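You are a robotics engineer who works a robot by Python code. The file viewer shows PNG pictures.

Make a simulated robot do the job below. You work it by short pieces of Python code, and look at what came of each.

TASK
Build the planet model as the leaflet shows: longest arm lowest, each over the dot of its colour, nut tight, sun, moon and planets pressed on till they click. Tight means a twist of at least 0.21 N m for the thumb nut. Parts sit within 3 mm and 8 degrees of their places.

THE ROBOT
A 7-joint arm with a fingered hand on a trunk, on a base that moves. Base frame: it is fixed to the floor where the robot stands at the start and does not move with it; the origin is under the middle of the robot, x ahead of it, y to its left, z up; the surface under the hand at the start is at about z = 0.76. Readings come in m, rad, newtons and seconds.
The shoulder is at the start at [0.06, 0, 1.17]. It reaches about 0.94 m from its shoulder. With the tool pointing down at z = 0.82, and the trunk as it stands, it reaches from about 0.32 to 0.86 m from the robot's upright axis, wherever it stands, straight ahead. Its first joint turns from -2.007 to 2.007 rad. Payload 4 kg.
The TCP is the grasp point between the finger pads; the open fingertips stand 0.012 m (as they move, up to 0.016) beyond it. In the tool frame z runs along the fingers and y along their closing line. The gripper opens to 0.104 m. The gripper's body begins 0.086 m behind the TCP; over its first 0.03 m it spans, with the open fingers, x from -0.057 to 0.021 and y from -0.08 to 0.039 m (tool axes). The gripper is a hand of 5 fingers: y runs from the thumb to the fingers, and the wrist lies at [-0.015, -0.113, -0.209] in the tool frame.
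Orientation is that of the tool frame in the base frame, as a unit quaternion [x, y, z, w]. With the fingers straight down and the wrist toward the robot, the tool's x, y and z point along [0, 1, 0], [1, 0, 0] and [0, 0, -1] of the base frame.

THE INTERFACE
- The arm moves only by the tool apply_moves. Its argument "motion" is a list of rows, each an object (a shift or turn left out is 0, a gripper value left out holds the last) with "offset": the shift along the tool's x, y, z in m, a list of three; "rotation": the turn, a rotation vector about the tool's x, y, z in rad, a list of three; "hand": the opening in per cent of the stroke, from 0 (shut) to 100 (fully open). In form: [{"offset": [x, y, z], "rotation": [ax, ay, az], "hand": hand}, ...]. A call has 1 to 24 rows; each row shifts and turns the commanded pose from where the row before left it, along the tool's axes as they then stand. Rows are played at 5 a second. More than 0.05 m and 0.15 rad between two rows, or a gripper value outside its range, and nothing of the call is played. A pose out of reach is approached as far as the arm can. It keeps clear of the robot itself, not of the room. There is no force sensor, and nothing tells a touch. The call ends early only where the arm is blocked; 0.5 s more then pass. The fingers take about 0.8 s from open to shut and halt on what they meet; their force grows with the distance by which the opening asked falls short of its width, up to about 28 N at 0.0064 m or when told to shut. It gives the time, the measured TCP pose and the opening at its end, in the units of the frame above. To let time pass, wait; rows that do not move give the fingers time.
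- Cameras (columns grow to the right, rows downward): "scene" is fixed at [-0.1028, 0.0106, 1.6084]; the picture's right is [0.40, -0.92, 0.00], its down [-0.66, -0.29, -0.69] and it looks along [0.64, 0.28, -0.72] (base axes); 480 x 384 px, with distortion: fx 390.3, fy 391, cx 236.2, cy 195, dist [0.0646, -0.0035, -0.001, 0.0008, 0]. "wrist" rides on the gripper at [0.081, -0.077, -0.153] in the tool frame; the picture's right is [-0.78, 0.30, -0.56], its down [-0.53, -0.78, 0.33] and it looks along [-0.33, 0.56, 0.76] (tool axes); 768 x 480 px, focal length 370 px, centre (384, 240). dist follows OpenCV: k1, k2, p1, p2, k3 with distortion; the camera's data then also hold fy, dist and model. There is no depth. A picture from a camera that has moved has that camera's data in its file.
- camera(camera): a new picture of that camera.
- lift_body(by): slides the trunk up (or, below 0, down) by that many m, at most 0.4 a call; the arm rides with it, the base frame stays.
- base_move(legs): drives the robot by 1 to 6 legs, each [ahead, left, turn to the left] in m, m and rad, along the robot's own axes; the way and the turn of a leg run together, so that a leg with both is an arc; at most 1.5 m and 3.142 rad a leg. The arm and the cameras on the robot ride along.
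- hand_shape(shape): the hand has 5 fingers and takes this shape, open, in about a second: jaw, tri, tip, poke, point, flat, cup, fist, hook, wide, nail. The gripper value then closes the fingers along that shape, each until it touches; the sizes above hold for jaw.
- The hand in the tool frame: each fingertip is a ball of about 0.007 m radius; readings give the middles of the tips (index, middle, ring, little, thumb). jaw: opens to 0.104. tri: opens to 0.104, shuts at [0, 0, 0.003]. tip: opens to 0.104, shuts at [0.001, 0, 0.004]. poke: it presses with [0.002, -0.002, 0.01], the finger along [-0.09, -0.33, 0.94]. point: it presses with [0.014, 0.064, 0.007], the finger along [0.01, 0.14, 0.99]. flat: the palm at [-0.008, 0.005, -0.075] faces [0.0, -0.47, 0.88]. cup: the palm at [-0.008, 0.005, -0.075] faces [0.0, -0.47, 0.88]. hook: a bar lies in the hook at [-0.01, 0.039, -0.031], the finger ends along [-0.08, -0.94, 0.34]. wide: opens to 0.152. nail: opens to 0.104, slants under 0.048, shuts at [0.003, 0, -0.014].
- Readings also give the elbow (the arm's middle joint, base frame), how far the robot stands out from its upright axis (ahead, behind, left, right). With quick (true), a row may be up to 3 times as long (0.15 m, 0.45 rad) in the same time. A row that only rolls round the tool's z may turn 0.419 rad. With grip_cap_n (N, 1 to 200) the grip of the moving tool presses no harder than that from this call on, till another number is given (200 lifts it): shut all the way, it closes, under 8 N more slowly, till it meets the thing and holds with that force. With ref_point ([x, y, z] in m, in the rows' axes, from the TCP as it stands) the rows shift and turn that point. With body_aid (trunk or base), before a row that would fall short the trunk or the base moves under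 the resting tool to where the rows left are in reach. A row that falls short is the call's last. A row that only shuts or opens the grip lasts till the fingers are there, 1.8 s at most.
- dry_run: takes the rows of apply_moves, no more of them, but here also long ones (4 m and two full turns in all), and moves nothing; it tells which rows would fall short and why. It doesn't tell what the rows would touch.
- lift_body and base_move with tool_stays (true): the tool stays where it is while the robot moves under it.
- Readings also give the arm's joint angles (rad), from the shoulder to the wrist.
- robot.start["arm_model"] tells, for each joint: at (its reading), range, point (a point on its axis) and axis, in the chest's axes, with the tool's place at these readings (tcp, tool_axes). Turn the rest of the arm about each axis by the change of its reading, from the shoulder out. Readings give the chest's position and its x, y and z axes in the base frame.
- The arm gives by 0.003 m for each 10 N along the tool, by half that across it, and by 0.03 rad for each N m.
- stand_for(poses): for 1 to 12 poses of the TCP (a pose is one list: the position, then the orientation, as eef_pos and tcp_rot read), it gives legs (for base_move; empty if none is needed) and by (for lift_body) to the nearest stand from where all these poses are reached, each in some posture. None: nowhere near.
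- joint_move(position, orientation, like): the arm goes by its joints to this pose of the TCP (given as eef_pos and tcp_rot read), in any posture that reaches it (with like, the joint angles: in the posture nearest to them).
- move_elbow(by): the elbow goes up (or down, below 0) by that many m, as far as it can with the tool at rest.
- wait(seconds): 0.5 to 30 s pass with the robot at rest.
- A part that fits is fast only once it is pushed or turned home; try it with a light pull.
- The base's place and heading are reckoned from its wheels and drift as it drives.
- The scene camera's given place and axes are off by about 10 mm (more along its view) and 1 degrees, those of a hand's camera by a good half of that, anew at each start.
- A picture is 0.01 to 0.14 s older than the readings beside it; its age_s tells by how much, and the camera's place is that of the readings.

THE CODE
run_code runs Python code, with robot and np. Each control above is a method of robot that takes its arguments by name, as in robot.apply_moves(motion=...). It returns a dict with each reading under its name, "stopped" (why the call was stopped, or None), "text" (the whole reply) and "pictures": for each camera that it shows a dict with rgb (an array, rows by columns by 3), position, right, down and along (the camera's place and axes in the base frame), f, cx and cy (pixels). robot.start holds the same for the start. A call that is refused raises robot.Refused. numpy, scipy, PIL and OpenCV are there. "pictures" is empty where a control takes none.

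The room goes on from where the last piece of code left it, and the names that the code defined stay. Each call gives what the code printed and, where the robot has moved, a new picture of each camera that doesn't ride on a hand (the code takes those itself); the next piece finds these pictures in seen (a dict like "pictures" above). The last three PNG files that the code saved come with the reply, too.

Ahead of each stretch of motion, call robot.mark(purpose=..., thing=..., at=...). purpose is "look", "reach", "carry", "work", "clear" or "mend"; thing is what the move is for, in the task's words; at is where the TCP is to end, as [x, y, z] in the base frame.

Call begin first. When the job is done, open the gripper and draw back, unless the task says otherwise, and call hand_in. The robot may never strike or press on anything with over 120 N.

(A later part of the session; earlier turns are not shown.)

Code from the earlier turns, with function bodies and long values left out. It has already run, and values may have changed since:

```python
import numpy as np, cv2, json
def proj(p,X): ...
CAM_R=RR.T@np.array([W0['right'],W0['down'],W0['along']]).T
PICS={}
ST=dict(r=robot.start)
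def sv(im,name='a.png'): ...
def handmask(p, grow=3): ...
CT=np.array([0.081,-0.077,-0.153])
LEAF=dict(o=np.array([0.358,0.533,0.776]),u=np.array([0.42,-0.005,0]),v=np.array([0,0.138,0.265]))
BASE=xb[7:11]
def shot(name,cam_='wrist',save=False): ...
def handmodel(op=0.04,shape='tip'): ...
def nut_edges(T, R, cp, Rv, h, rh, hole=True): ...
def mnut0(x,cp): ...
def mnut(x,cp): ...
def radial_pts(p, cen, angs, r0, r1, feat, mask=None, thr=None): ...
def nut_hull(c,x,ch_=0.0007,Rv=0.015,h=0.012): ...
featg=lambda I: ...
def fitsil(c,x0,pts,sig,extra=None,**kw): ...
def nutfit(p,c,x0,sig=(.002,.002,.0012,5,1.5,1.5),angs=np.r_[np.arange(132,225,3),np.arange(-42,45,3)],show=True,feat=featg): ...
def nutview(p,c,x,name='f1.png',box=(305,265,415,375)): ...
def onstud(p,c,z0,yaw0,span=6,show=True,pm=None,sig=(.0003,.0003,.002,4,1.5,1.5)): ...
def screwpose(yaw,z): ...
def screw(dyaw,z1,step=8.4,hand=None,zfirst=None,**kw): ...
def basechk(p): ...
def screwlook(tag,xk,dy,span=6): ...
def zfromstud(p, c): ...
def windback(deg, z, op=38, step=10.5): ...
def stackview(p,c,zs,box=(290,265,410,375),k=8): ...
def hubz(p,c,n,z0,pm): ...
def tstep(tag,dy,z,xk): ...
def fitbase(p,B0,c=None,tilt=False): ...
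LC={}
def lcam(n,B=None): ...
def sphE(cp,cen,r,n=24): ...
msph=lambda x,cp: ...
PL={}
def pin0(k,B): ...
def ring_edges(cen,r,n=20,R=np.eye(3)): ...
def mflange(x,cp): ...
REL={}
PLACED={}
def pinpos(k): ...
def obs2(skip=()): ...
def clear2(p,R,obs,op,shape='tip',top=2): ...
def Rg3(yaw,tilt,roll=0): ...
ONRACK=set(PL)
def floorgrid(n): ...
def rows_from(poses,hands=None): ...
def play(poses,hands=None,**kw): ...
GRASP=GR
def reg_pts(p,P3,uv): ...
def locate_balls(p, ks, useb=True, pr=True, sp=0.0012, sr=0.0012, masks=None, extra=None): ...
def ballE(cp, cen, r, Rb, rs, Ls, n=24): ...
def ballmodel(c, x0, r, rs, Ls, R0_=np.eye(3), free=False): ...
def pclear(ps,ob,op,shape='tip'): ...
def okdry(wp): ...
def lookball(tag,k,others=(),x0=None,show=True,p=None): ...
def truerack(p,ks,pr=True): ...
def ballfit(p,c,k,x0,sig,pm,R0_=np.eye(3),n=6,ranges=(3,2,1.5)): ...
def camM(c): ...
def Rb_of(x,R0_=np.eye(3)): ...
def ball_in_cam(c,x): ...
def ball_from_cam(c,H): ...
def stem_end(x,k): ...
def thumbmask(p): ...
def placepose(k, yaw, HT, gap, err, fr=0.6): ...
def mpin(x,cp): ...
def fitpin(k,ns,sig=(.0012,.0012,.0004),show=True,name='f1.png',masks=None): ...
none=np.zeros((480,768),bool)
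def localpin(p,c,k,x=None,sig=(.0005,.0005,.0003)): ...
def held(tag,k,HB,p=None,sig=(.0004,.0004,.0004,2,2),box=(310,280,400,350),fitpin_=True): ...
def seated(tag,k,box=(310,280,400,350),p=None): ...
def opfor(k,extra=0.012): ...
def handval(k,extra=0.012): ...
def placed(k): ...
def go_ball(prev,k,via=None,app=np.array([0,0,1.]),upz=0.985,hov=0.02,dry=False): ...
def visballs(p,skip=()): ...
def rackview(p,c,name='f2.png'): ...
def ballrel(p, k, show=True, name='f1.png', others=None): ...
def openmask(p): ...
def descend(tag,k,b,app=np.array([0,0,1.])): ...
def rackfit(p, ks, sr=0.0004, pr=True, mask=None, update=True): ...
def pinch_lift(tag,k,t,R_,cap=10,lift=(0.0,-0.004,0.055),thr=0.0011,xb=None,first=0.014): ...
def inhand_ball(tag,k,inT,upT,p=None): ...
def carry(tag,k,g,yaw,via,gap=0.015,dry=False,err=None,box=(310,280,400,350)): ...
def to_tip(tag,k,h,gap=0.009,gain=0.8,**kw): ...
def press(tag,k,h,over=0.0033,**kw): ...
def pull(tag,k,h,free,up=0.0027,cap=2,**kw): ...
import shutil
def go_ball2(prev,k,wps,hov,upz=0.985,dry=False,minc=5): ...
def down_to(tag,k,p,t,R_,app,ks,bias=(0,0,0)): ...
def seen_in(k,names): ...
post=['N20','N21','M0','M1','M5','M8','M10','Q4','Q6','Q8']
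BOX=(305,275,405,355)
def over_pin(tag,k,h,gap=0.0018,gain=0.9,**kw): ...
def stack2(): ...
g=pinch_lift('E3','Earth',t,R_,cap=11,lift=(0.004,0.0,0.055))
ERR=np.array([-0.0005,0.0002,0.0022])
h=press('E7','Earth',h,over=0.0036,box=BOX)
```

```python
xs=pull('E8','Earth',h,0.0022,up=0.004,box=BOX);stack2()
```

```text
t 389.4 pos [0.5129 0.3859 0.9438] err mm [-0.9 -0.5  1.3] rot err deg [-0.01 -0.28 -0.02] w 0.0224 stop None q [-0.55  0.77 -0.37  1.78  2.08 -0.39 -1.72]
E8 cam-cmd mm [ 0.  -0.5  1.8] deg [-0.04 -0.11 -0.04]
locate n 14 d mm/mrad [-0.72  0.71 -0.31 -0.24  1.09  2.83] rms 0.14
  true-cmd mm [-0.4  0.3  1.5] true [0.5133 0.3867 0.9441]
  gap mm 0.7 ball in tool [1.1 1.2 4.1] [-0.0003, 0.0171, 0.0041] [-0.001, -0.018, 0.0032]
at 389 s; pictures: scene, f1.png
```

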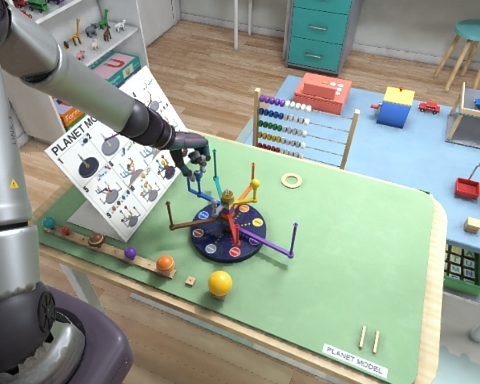

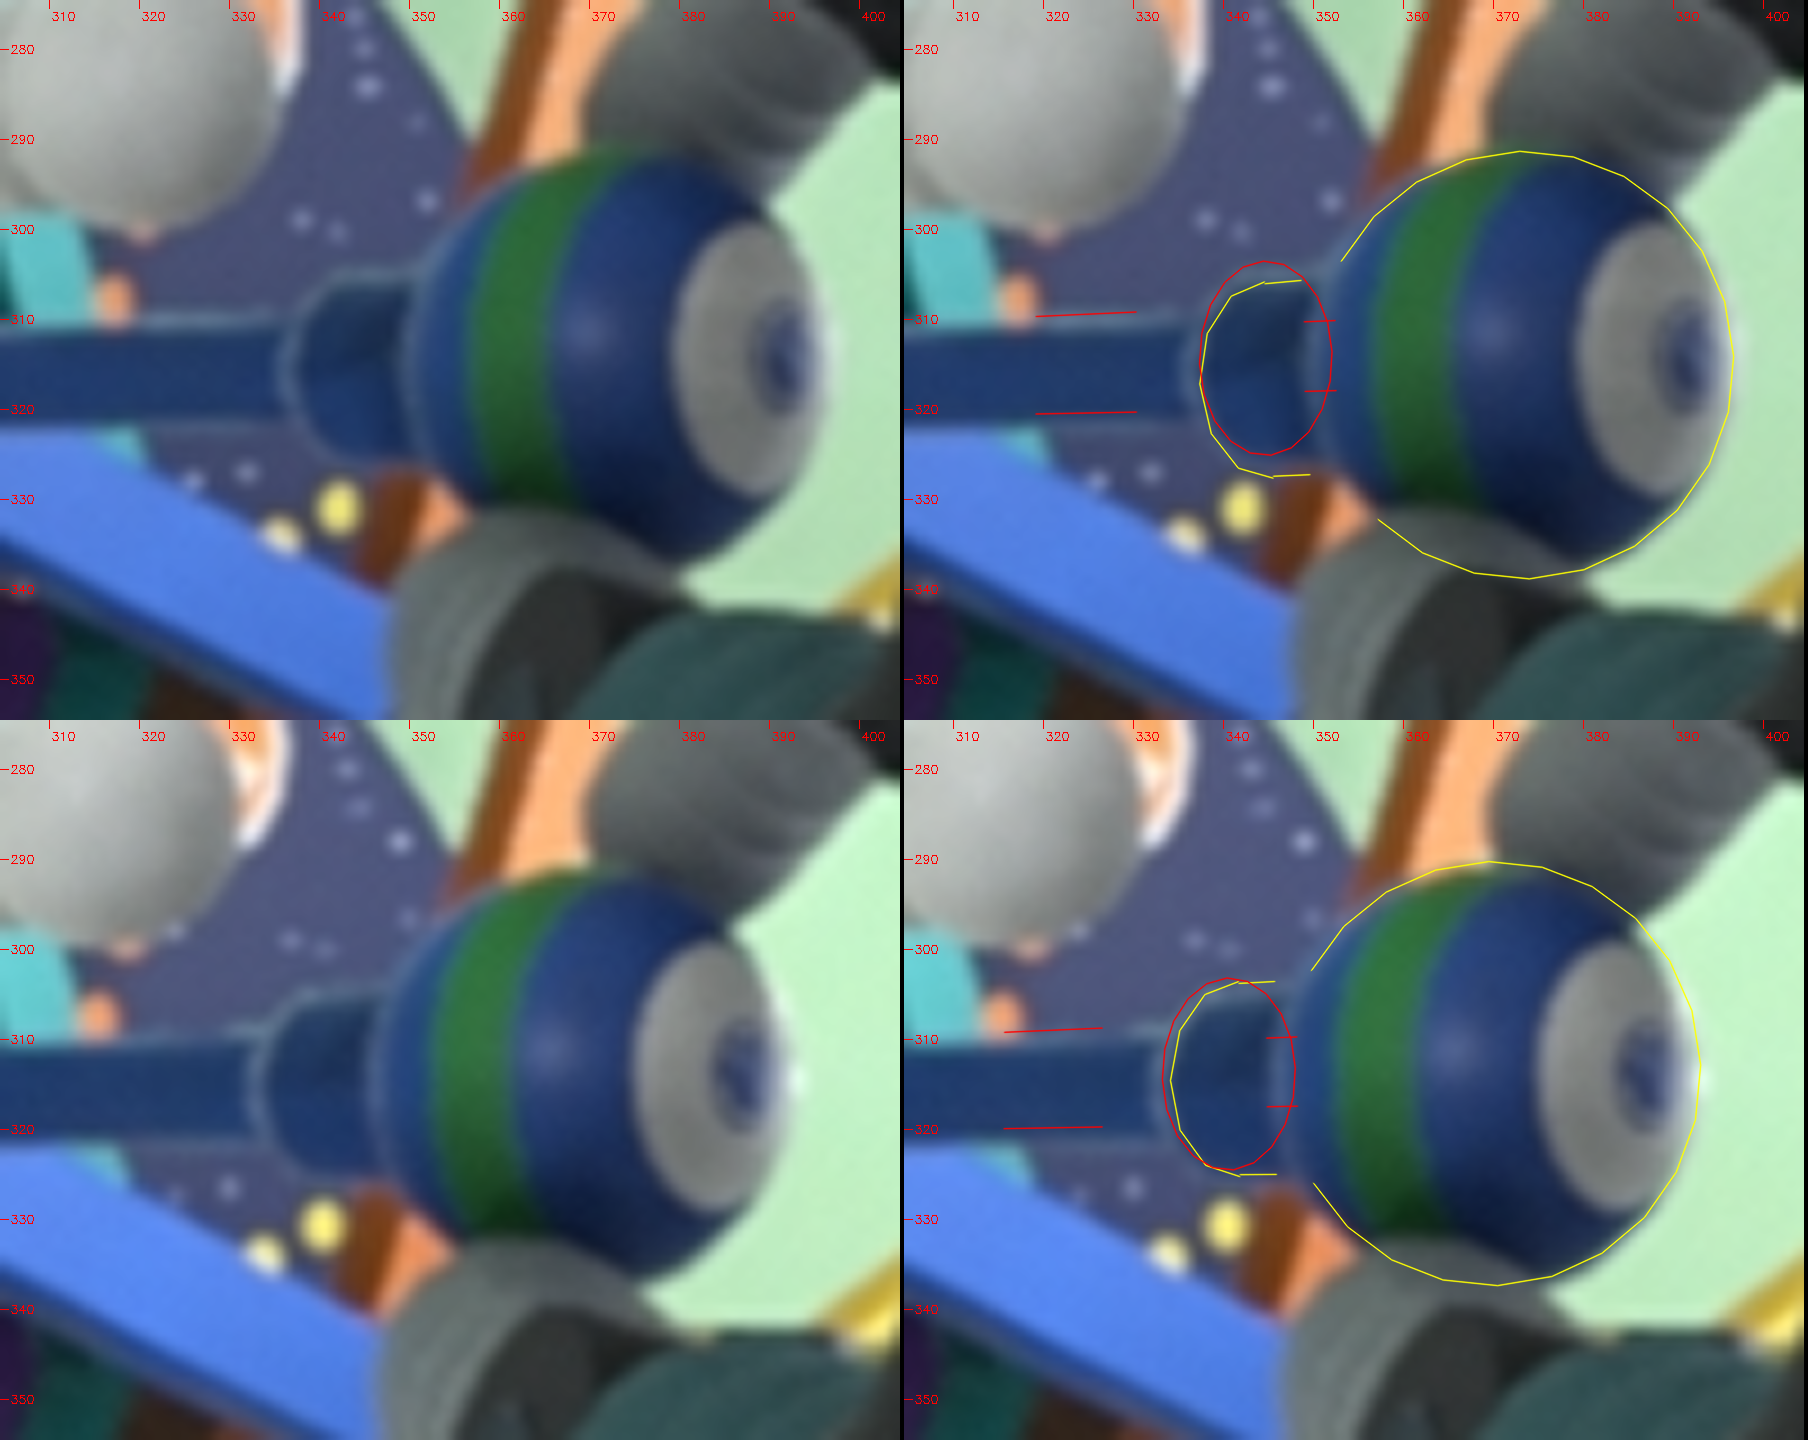

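```python
print(post);print(list(LC.keys()))
names=[n for n in LC if n in post or n[0] in 'VE']
rows=[]
for k in ['Mars','Jupiter','Saturn','Uranus','Neptune']:
    print(k,pinpos(k).round(4),seen_in(k,names))
print(ONRACK,PLACED.keys(),GRASP)
```

```text
['N20', 'N21', 'M0', 'M1', 'M5', 'M8', 'M10', 'Q4', 'Q6', 'Q8']
['N14_0', 'A2', 'N4', 'F8c', 'I3', 'L1', 'N18_0', 'N18_1', 'N18_2', 'N19_3', 'N19_4', 'N17b', 'N16_6', 'N16_7', 'N16_8', 'N18_3', 'N19_0', 'N19_2', 'N16_0', 'N16_5', 'N17', 'N19_1', 'N16_1', 'N16_2', 'N21', 'N20', 'N19_5', 'M0', 'I5a', 'N14_1', 'M5', 'M1', 'M6', 'M7', 'M8', 'M9', 'M10', 'Q4', 'Q5', 'Q6', 'Q7', 'Q8', 'V4', 'V5', 'V6', 'V7', 'V8', 'E4', 'E5', 'E6', 'E7', 'E8']
Mars [0.4153 0.2394 0.9198] ['Q4', 'Q6', 'Q8']
Jupiter [0.6235 0.2799 0.9198] ['N21', 'N20', 'M1', 'Q4', 'Q6', 'Q8', 'V4', 'V5', 'V6', 'V7', 'V8']
Saturn [0.4167 0.4188 0.9198] ['M0', 'Q4', 'Q6', 'Q8']
Uranus [0.6338 0.3968 0.9198] ['N21', 'N20', 'M0', 'M5', 'M8', 'M10', 'Q4', 'Q6', 'Q8', 'E4', 'E5', 'E6', 'E7', 'E8']
Neptune [0.4713 0.1207 0.9198] ['N21', 'M5', 'Q4', 'V4', 'V5', 'V6', 'V7', 'V8', 'E4', 'E5', 'E6', 'E7', 'E8']
{'Uranus', 'Neptune', 'Mars', 'Jupiter', 'Saturn', 'sun'} dict_keys(['moon', 'Mercury', 'Venus']) {'moon': (0, -20, 0), 'Mercury': (-25, -8, 6), 'Venus': (10, -32, 5), 'Earth': (0, -20, 0), 'Mars': (0, -22, 0), 'Jupiter': (0, -20, 0), 'Saturn': (70, -40, 0), 'Uranus': (0, -22, 0), 'Neptune': (0, -20, 0), 'sun': (0, -20, 0)}
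at 389 s; pictures: none, as the robot has not moved
```

```python
rows=[]
REL0=dict(REL)
for k,ns,sg in [('Mars',['Q4','Q6','Q8'],.0008),('Jupiter',['N21','N20','M1','Q4','V4','V7'],.001),('Saturn',['M0','Q4','Q6','Q8'],.001),('Uranus',['N21','N20','M0','M5','Q4','E4'],.001),('Neptune',['N21','M5','Q4','V4','V7','E4'],.002)]:
    im=fitpin(k,ns,sig=(sg,sg,.0004),masks=[none]*len(ns));rows.append(im)
W=max(r.shape[1] for r in rows)
sv(np.vstack([np.pad(r,((0,0),(0,W-r.shape[1]),(0,0))) for r in rows]),'f1.png')
```

```text
scores [70, 70, 70, 70, 70]
fit [0.4152 0.2394 0.9198] sd [0.0001 0.0002 0.0002] med 0.23 87
Mars moved mm [-0.1 -0.1 -0. ]
scores [126, 126, 126, 126, 126]
fit [0.6241 0.2805 0.9195] sd [0.0001 0.0001 0.0001] med 0.22 170
Jupiter moved mm [ 0.6  0.5 -0.3]
scores [97, 97, 97, 97, 96]
fit [0.4159 0.4177 0.9197] sd [0.0001 0.     0.0001] med 0.19 136
Saturn moved mm [-0.8 -1.1 -0.1]
scores [119, 119, 119, 119, 119]
fit [0.634  0.3979 0.9195] sd [0.0001 0.     0.0001] med 0.23 165
Uranus moved mm [ 0.3  1.1 -0.3]
scores [117, 117, 116, 116, 116]
fit [0.4694 0.1183 0.9196] sd [0.     0.0002 0.0001] med 0.19 155
Neptune moved mm [-1.9 -2.4 -0.2]
at 389 s; pictures: none, as the robot has not moved
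```

View f1.png

```text
The path f1.png is not an absolute path, it should start with `/`. Maybe you meant /f1.png?
```

```python
import os;print(os.getcwd())
print(ST['p'],PL['Mars'],LEAF)
go_ball2('Earth','Mars',[(0.36,0.42,1.01),(0.262,0.56,0.93),(-0.06,0.0,0.06)],(-0.022,0.0,0.028),dry=True)
sv(np.vstack([np.pad(r,((0,0),(0,W-r.shape[1]),(0,0))) for r in rows]),'f2.png')
```

```text
/workdir/runs/start0
[0.5137 0.3863 0.9425] [0.3227 0.688  0.7954 0.0094] {'o': array([0.358 , 0.5365, 0.7755]), 'u': array([ 0.42 , -0.002,  0.   ]), 'v': array([0.   , 0.146, 0.258])}
14 [(11, 'index', 'Mars', 12), (22, 'index', 'Mars', 11), (31, 'index', 'Earth_on', 0)] ([(109, 'leaf', 14), (137, 'leaf', 12)], 'joint margin', np.float64(0.36), array([-1.11,  1.13, -0.05,  1.61,  1.99, -0.77, -1.18])) down [[(31, 'index', 'Uranus')], [(28, 'index', 'Uranus')], [(16, 'thumb', 'table')]] lift [(28, 'thumb', 'Uranus')]
at 389 s; pictures: scene
```

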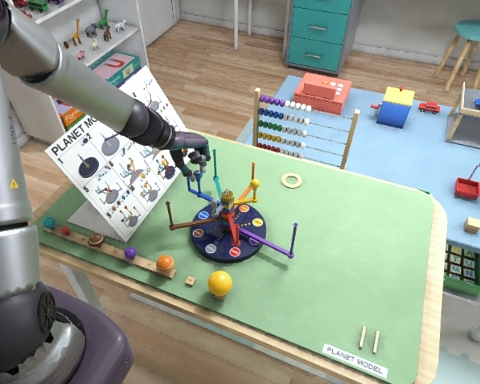

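View /workdir/runs/start0/f2.png

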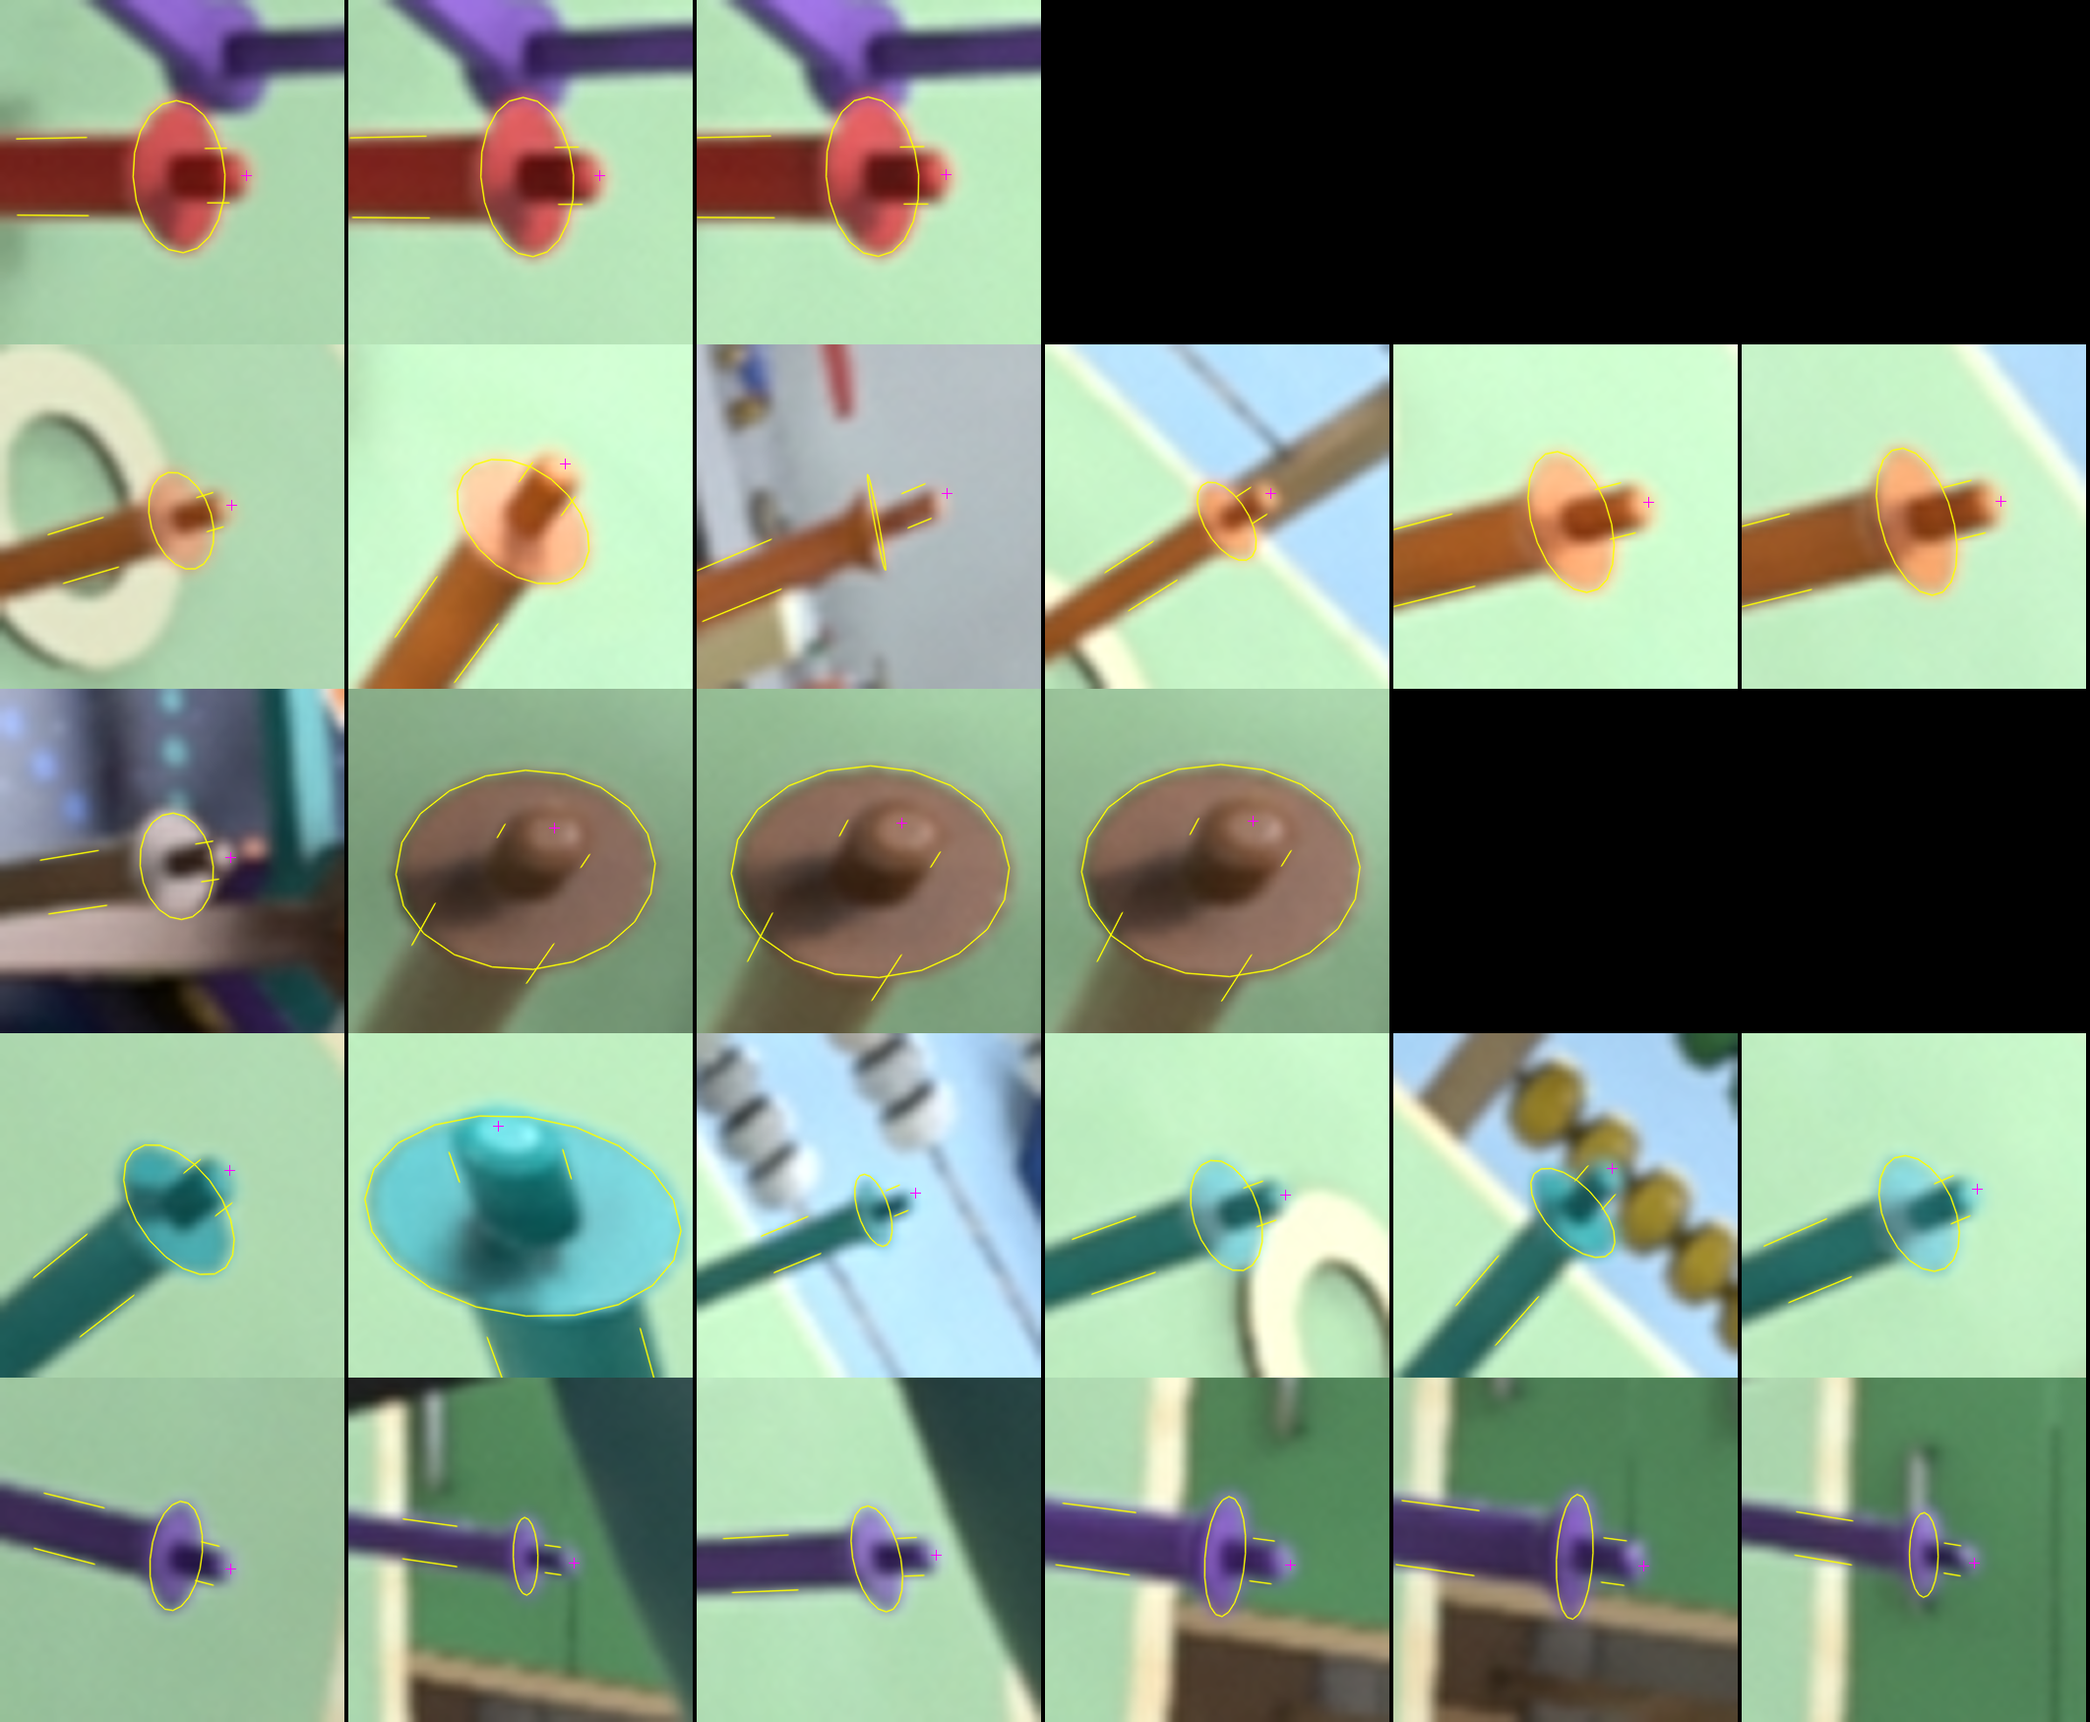

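```python
hov=(-0.006,0.0,0.03)
go_ball2('Earth','Mars',[(0.36,0.42,1.01),(0.262,0.56,0.93),(-0.045,-0.005,0.068)],hov,dry=True)
```

```text
14 [(19, 'index', 'Mars', 12), (25, 'index', 'Mars', 11), (31, 'index', 'Earth_on', 0)] ([(109, 'leaf', 14), (121, 'leaf', 12)], 'joint margin', np.float64(0.35), array([-1.11,  1.13, -0.05,  1.61,  1.99, -0.77, -1.18])) down [[(32, 'body', 'leaf')], [(31, 'thumb', 'table')], [(16, 'thumb', 'table')]] lift [(28, 'thumb', 'Uranus')]
at 389 s; pictures: scene
```

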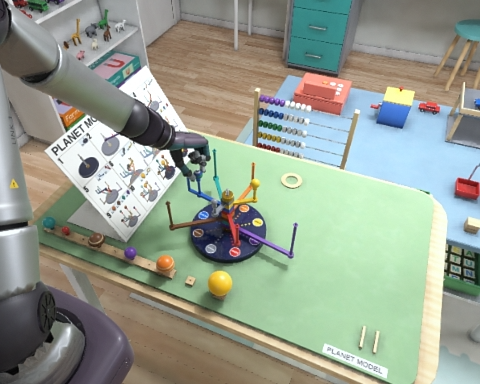

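```python
go_ball2('Earth','Mars',[(0.36,0.42,1.01),(0.262,0.56,0.93),(-0.045,-0.005,0.068)],hov)
P=shot('R0');ks=visballs(P);print(ks);c,t,R_=rackfit(P,ks,sr=0.0002,update=False);rackview(P,c);print((R_.T@(PL['Mars'][:3]-t)*1e3).round(1))
```

```text
14 [(19, 'index', 'Mars', 12), (25, 'index', 'Mars', 11), (31, 'index', 'Earth_on', 0)] ([(109, 'leaf', 14), (121, 'leaf', 12)], 'joint margin', np.float64(0.35), array([-1.11,  1.13, -0.05,  1.61,  1.99, -0.77, -1.18])) down [[(32, 'body', 'leaf')], [(31, 'thumb', 'table')], [(16, 'thumb', 'table')]] lift [(28, 'thumb', 'Uranus')]
t 390.9 pos [0.5135 0.387  0.9445] err mm [-0.3  0.6  2. ] rot err deg [-0.01 -0.28 -0.02] w 0.0333 stop None q [-0.55  0.77 -0.37  1.78  2.08 -0.39 -1.72]
t 394.3 pos [0.3168 0.6889 0.8279] err mm [-0.7  0.2  1.6] rot err deg [ 0.    0.01 -0.09] w 0.0299 stop None q [-1.16  1.04 -0.1   1.68  2.06 -0.75 -1.23]
R0 cam-cmd mm [ 0.8 -0.4  0.7] deg [ 0.13  0.27 -0.16]
['Uranus', 'Neptune', 'Mars', 'Jupiter']
rackfit d [-1.7 -0.4  0.7 -0.   0.5  5.4] radii {'Uranus': np.float64(15.98), 'Neptune': np.float64(14.52), 'Mars': np.float64(9.0), 'Jupiter': np.float64(21.91)} true-cmd [-0.2 -0.4  1.3]
[11.7  5.6 30. ]
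at 394 s; pictures: scene, f2.png
```

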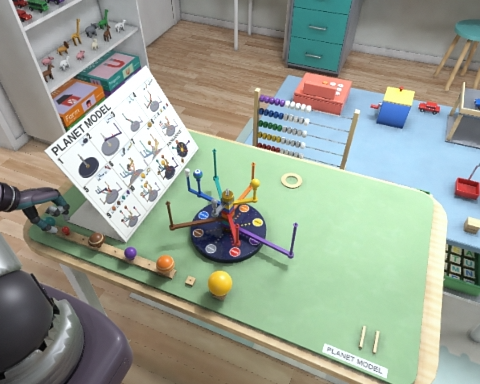

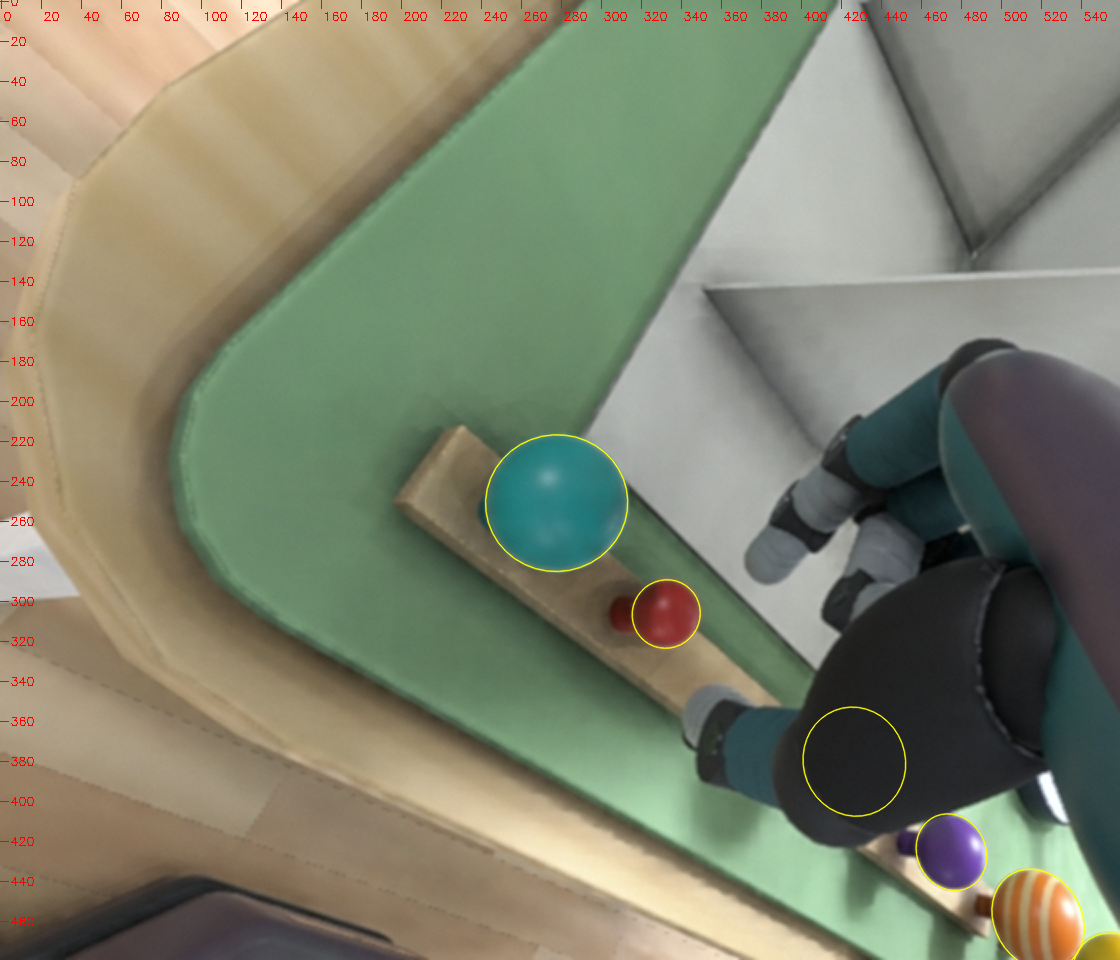

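```python
PL['Mars'][3]=0.00905;PL['Mars'][2]=0.7951;PL['Uranus'][3]=0.0159;PL['Neptune'][3]=0.0146
c,t,R_=rackfit(P,ks,sr=0.0002,update=False)
P2,c,t,R_=down_to('R1','Mars',P,t,R_,(0,0,1),ks)
```

```text
rackfit d [-1.7 -0.4  0.7  0.2  0.5  5.4] radii {'Uranus': np.float64(15.99), 'Neptune': np.float64(14.49), 'Mars': np.float64(8.99), 'Jupiter': np.float64(21.91)} true-cmd [-0.2 -0.4  1.4]
t 395.4 pos [0.3236 0.6896 0.7995] err mm [0.4 0.5 2.6] rot err deg [-0.01 -0.16 -0.14] w 0.0299 stop None q [-1.16  1.12 -0.12  1.63  2.05 -0.72 -1.2 ]
R1 cam-cmd mm [-1.6 -0.1  2.7] deg [0.06 0.17 0.01]
rackfit d [1.2 0.4 0.5 1.1 0.5 2.2] radii {'Uranus': np.float64(15.91), 'Neptune': np.float64(14.43), 'Mars': np.float64(9.14), 'Jupiter': np.float64(21.76)} true-cmd [-0.2  0.6  2.9]
ball in tool [ 0.1 -0.3  5. ]
at 395 s; pictures: scene, f2.png
```

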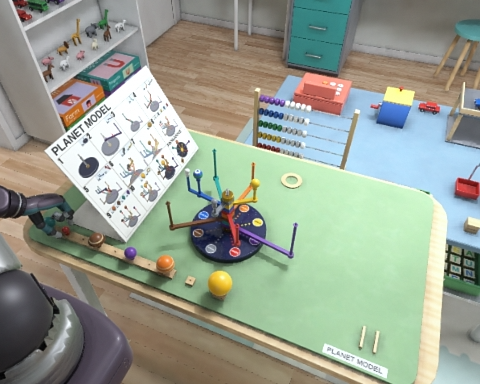

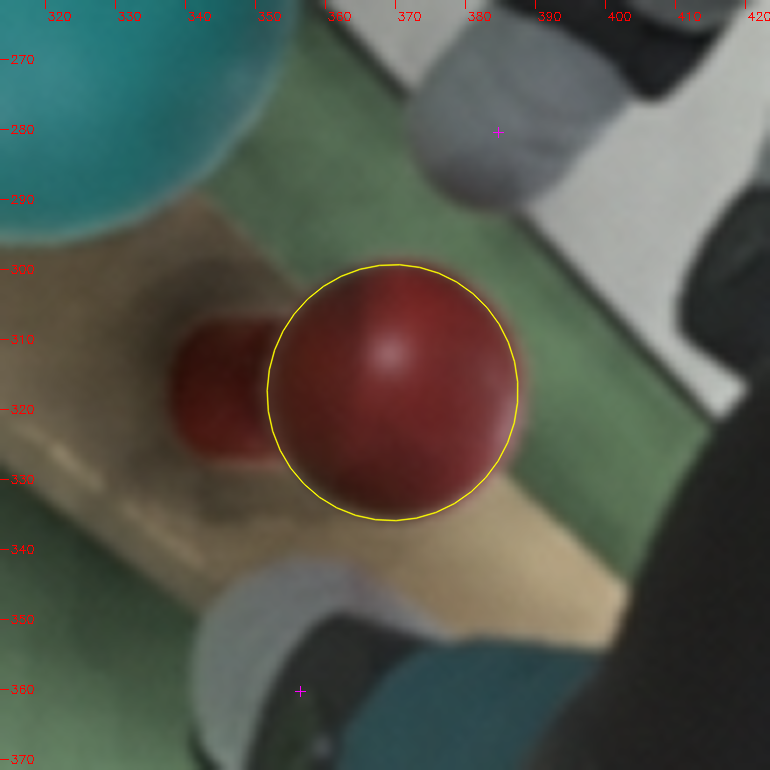

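```python
PL['Mars'][3]=0.0092;PL['Mars'][2]=0.7953
g=pinch_lift('R2','Mars',t,R_,cap=10,lift=(-0.04,-0.008,0.055))
```

```text
left to go (tool) [-0.3 -0.1  1.6]
t 397.0 pos [0.3224 0.6891 0.7984] err mm [-0.7  0.8  2.8] rot err deg [-0.01 -0.16 -0.14] w 0.0151 stop None q [-1.16  1.12 -0.12  1.63  2.05 -0.72 -1.2 ]
[-0.0001, 0.0128, 0.0038] [0.0003, -0.0157, 0.0028]
t 398.8 pos [0.2823 0.6805 0.8538] err mm [-0.8  0.1  3.2] rot err deg [ 0.07 -0.05  0.  ] w 0.0145 stop None q [-1.22  0.95 -0.1   1.79  2.08 -0.77 -1.19]
R2 cam-cmd mm [0.3 0.8 2.4] deg [ 0.17  0.06 -0.01]
scores [17, 17, 17, 17, 17]
fit [0.2833 0.6799 0.8504 0.7197 0.0654] sd [0.0002 0.0003 0.0002 0.7769 0.7172] med 0.22 25
in tool [ 0.4 -0.2  3.4] -> [-0.3  0.   2.9] tilt [0.7 0.1] [-0.0001, 0.0128, 0.0038] [0.0003, -0.0157, 0.0028]
at 399 s; pictures: scene, f1.png
```

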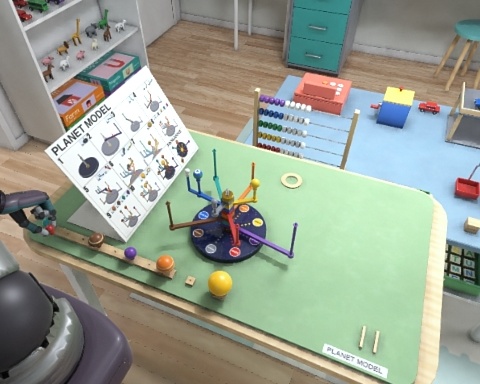

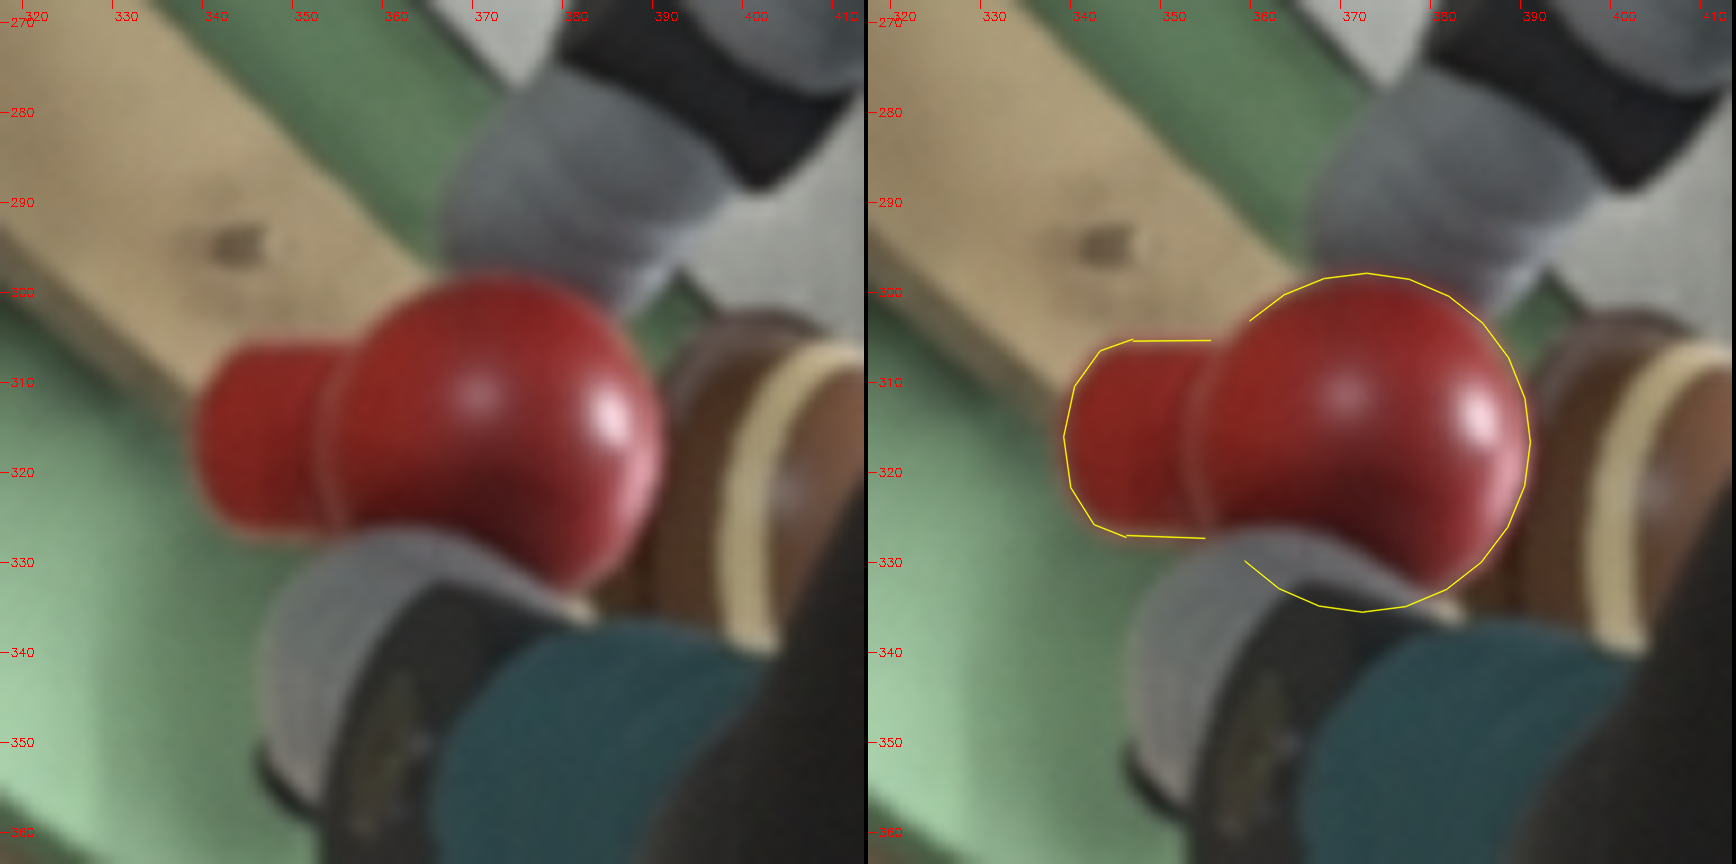

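```python
def predcam(p,R):
    M=R@CAM_R
    return dict(position=p+R@CT,right=M[:,0],down=M[:,1],along=M[:,2],f=369.9,cx=384.,cy=240.)
def baseview(k,yaws,HT,gap=0.01,ref='E6'):
    hm=handmask(PICS[ref],3);a=np.radians(np.arange(0,360,15));Q=np.c_[BASE[0]+0.08*np.cos(a),BASE[1]+0.08*np.sin(a),np.full(len(a),BASE[2])]
    ob=obs2();ob.pop(k+'_rod',None)
    if k=='sun': ob.pop('stud');ob.pop('post')
    for yaw in yaws:
        p,R=placepose(k,yaw,HT,gap,ERR);c=predcam(p,R);U=np.array([proj(c,X) for X in Q]);ok=[(5<u[0]<760 and 5<u[1]<475 and not hm[int(u[1]),int(u[0])]) for u in U]
        print(yaw,'vis',sum(ok),'/24 centre',proj(c,np.r_[BASE[:2],BASE[2]]).round(),clear2(p-[0,0,gap],R,ob,opfor(k)))
baseview('Mars',[-40,-20,0,20,40,60,80],g['HT'])
```

```text
-40 vis 17 /24 centre [110. 191.] [(51, 'thumb', 'Mercury_on'), (61, 'thumb', 'Mercury_rod')]
-20 vis 23 /24 centre [164. 173.] [(59, 'index', 'Mercury_on'), (63, 'thumb', 'Mercury_on')]
0 vis 24 /24 centre [213. 174.] [(46, 'index', 'Mercury_on'), (56, 'index', 'Mercury_rod')]
20 vis 24 /24 centre [253. 189.] [(35, 'index', 'Mercury_on'), (46, 'index', 'Mercury_rod')]
40 vis 24 /24 centre [283. 214.] [(30, 'index', 'Mercury_on'), (40, 'curl', 'Mercury_on')]
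60 vis 24 /24 centre [303. 245.] [(34, 'index', 'Mercury_on'), (38, 'curl', 'Mercury_on')]
80 vis 21 /24 centre [314. 280.] [(39, 'index', 'Mercury_on'), (43, 'curl', 'Mercury_on')]
at 399 s; pictures: none, as the robot has not moved
```

```python
via=[((0.262,0.56,0.94),0),((0.33,0.38,1.0),1)]
carry('R4','Mars',g,0,via,gap=0.016,box=BOX,dry=True)
```

```text
14 [(35, 'curl', 'leaf', 0), (39, 'curl', 'leaf', 1), (43, 'index', 'leaf', 2)] ([(141, 'leaf', 0), (176, 'leaf', 3)], 'joint margin', np.float64(0.25), array([ 0.07,  0.53, -0.11,  2.2 ,  0.5 , -0.33, -0.82])) ball (60, 'Mercury_on', 11) open at pin [(46, 'index', 'Mercury_on'), (56, 'index', 'Mercury_rod')]
at 399 s; pictures: scene
```

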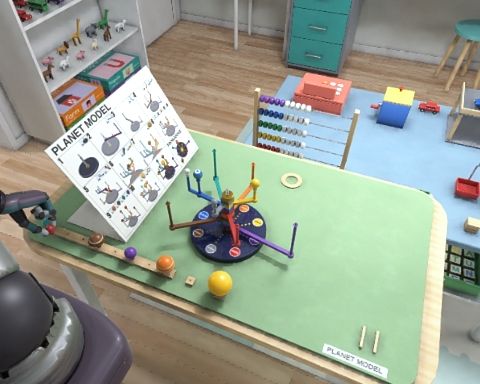

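```python
for yaw in (-15,10): carry('R4','Mars',g,yaw,via,gap=0.016,box=BOX,dry=True)
print([ (j['range']) for j in robot.start['arm_model']['joints']] if 'joints' in robot.start['arm_model'] else robot.start['arm_model'])
print(PICS['Q6']['r']['joint angles'],PICS['V6']['r']['joint angles'],PICS['M8']['r']['joint angles'])
```

```text
14 [(35, 'curl', 'leaf', 0), (39, 'curl', 'leaf', 1), (43, 'index', 'leaf', 2)] ([(141, 'leaf', 0), (175, 'leaf', 3)], 'joint margin', np.float64(0.31), array([-0.24,  0.58, -0.37,  2.14,  1.1 , -0.29, -1.04])) ball (60, 'Mercury_on', 11) open at pin [(56, 'index', 'Mercury_on'), (64, 'index', 'Mercury_rod')]
14 [(35, 'curl', 'leaf', 0), (39, 'curl', 'leaf', 1), (39, 'index', 'Mercury_on', 14)] ([(141, 'leaf', 0), (177, 'leaf', 3)], 'joint margin', np.float64(0.21), array([ 0.26,  0.52,  0.03,  2.22,  0.13, -0.33, -0.7 ])) ball (60, 'Mercury_on', 11) open at pin [(40, 'index', 'Mercury_on'), (51, 'index', 'Mercury_rod')]
{'at': [-0.58224, 0.40492, -0.18692, 1.94831, -0.74979, 0.26843, 1.10828], 'range': [[-1.95477, 1.95477], [-0.31416, 2.70526], [-2.56563, 2.56563], [0.03491, 2.6529], [-2.86234, 2.86234], [-2.00713, 2.00713], [-3.00197, 3.00197]], 'point': [[0.0587, -0.0013, -0.0998], [0.0586, -0.0014, 0.0002], [0.0931, 0.0212, 0.0968], [0.1734, 0.074, 0.3221], [0.2491, 0.1007, 0.244], [0.4099, 0.1574, 0.0779], [0.4521, 0.1575, 0.0221]], 'axis': [[0.0012, 0.0012, -1.0], [-0.5499, 0.8352, 0.0004], [0.328, 0.2155, 0.9198], [-0.3976, 0.9147, -0.0726], [0.6757, 0.2384, -0.6976], [-0.714, 0.447, -0.5389], [0.6029, 0.0012, -0.7978]], 'slides': [False, False, False, False, False, False, False], 'tcp': [0.5236, 0.1728, -0.1311], 'tool_axes': [[0.0, 1.0, 0.0015], [1.0, 0.0, 0.0013], [0.0013, 0.0015, -1.0]]}
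[-0.546, 0.759, -0.756, 2.176, -0.599, -0.527, 0.768] [-0.545, 0.953, -0.681, 1.77, 1.621, -0.23, -1.323] [-0.909, 0.99, -0.815, 1.686, -0.047, 0.37, 0.747]
at 399 s; pictures: scene
```

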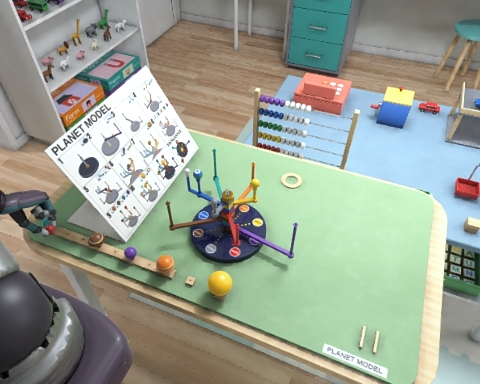

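```python
h=carry('R4','Mars',g,-15,via,gap=0.016,box=BOX);print(h['err']*1e3)
```

```text
14 [(35, 'curl', 'leaf', 0), (39, 'curl', 'leaf', 1), (43, 'index', 'leaf', 2)] ([(141, 'leaf', 0), (175, 'leaf', 3)], 'joint margin', np.float64(0.31), array([-0.24,  0.58, -0.37,  2.14,  1.1 , -0.29, -1.04])) ball (60, 'Mercury_on', 11) open at pin [(56, 'index', 'Mercury_on'), (64, 'index', 'Mercury_rod')]
t 402.1 pos [0.416  0.2392 0.9553] err mm [ 0.  -1.2  1.8] rot err deg [ 0.04 -0.05 -0.07] w 0.0145 stop None q [-0.33  0.59 -0.47  2.15  1.04 -0.25 -0.96]
R4 cam-cmd mm [-1. -1.  3.] deg [-0.04 -0.08 -0.02]
locate n 5 d mm/mrad [-0.41  0.69  0.14  0.13  0.45  1.03] rms 0.16
  true-cmd mm [-1.3 -0.3  3.1] true [0.4147 0.2401 0.9566]
  ball in tool [-0.   0.1  3. ] tilt [-0.7 -1.1] pin local [-0.2 -0.  -0. ] stem end - flange [-0.2 -0.6 16.7] [-0.0001, 0.0128, 0.0038] [0.0003, -0.0157, 0.0028]
[-1.2894 -0.2773  3.0706]
at 402 s; pictures: scene, f1.png
```

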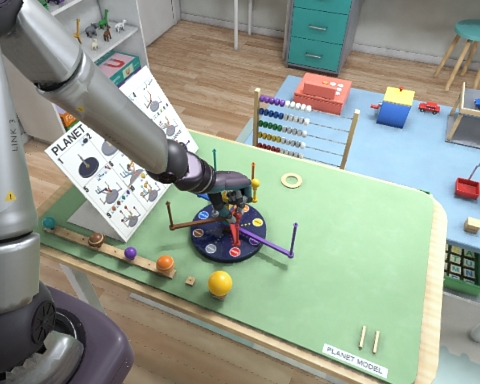

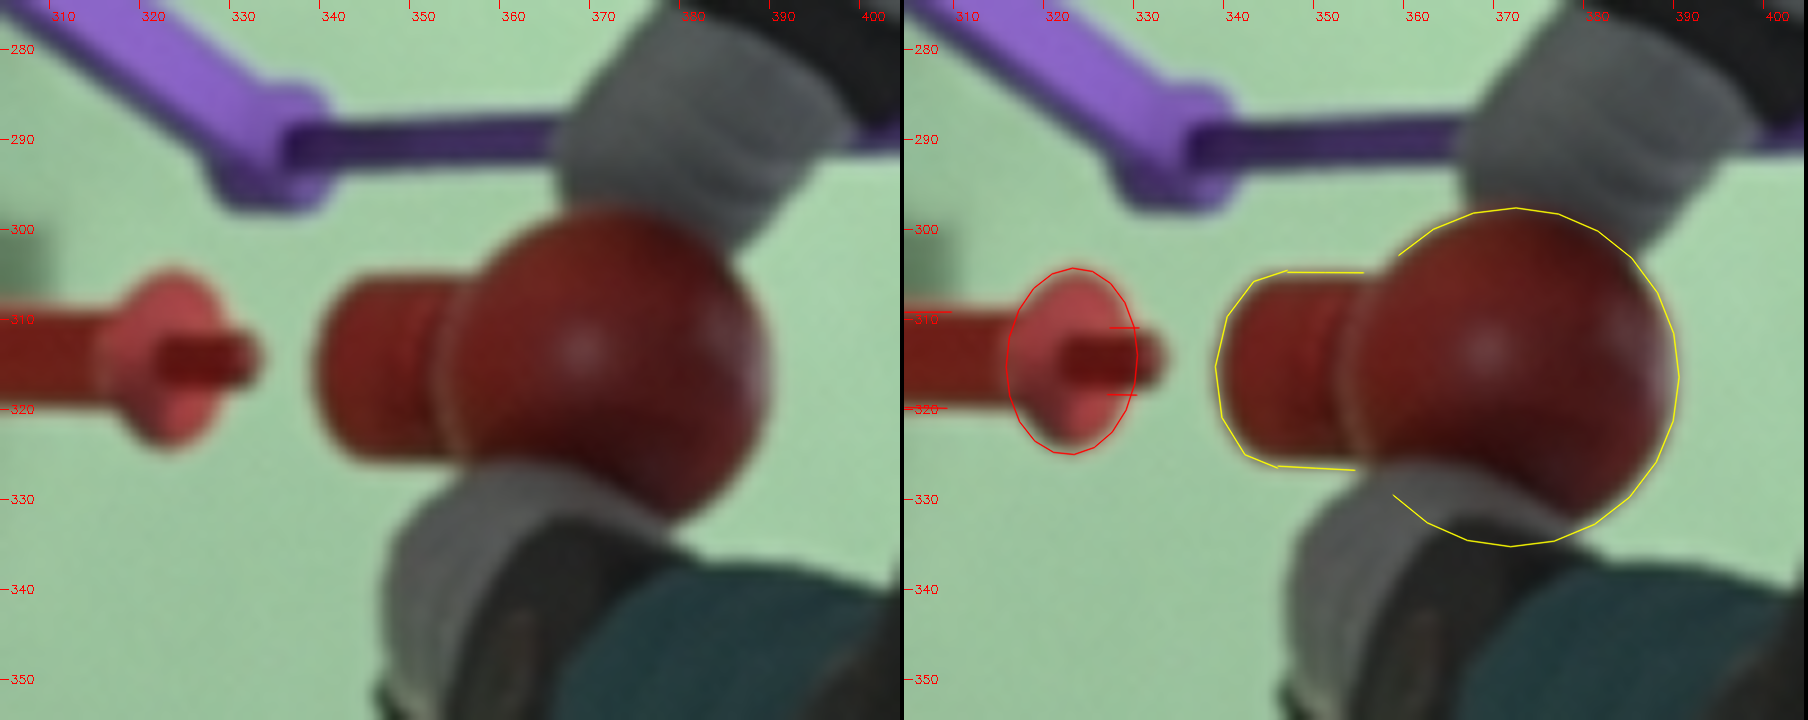

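```python
h=to_tip('R5','Mars',h,gap=0.0097,gain=0.6,box=BOX);print(h['err']*1e3)
```

```text
t 402.9 pos [0.4154 0.2408 0.949 ] err mm [-0.7  0.   2.4] rot err deg [ 0.04 -0.05 -0.07] w 0.0145 stop None q [-0.3   0.6  -0.43  2.15  1.   -0.27 -0.92]
R5 cam-cmd mm [-0.4  0.8  2.8] deg [ 0.04 -0.04 -0.03]
locate n 5 d mm/mrad [-0.73 -0.77  0.16 -0.37  0.58  0.89] rms 0.15
  true-cmd mm [-1. -0.  3.] true [0.4151 0.2407 0.9496]
  ball in tool [0.  0.1 3.1] tilt [-1.6 -1.3] pin local [ 0.  -0.3  0.1] stem end - flange [ 0.  -0.   9.4] [-0.0001, 0.0128, 0.0038] [0.0003, -0.0157, 0.0028]
[-1.0478 -0.0173  2.9856]
at 403 s; pictures: scene, f1.png
```

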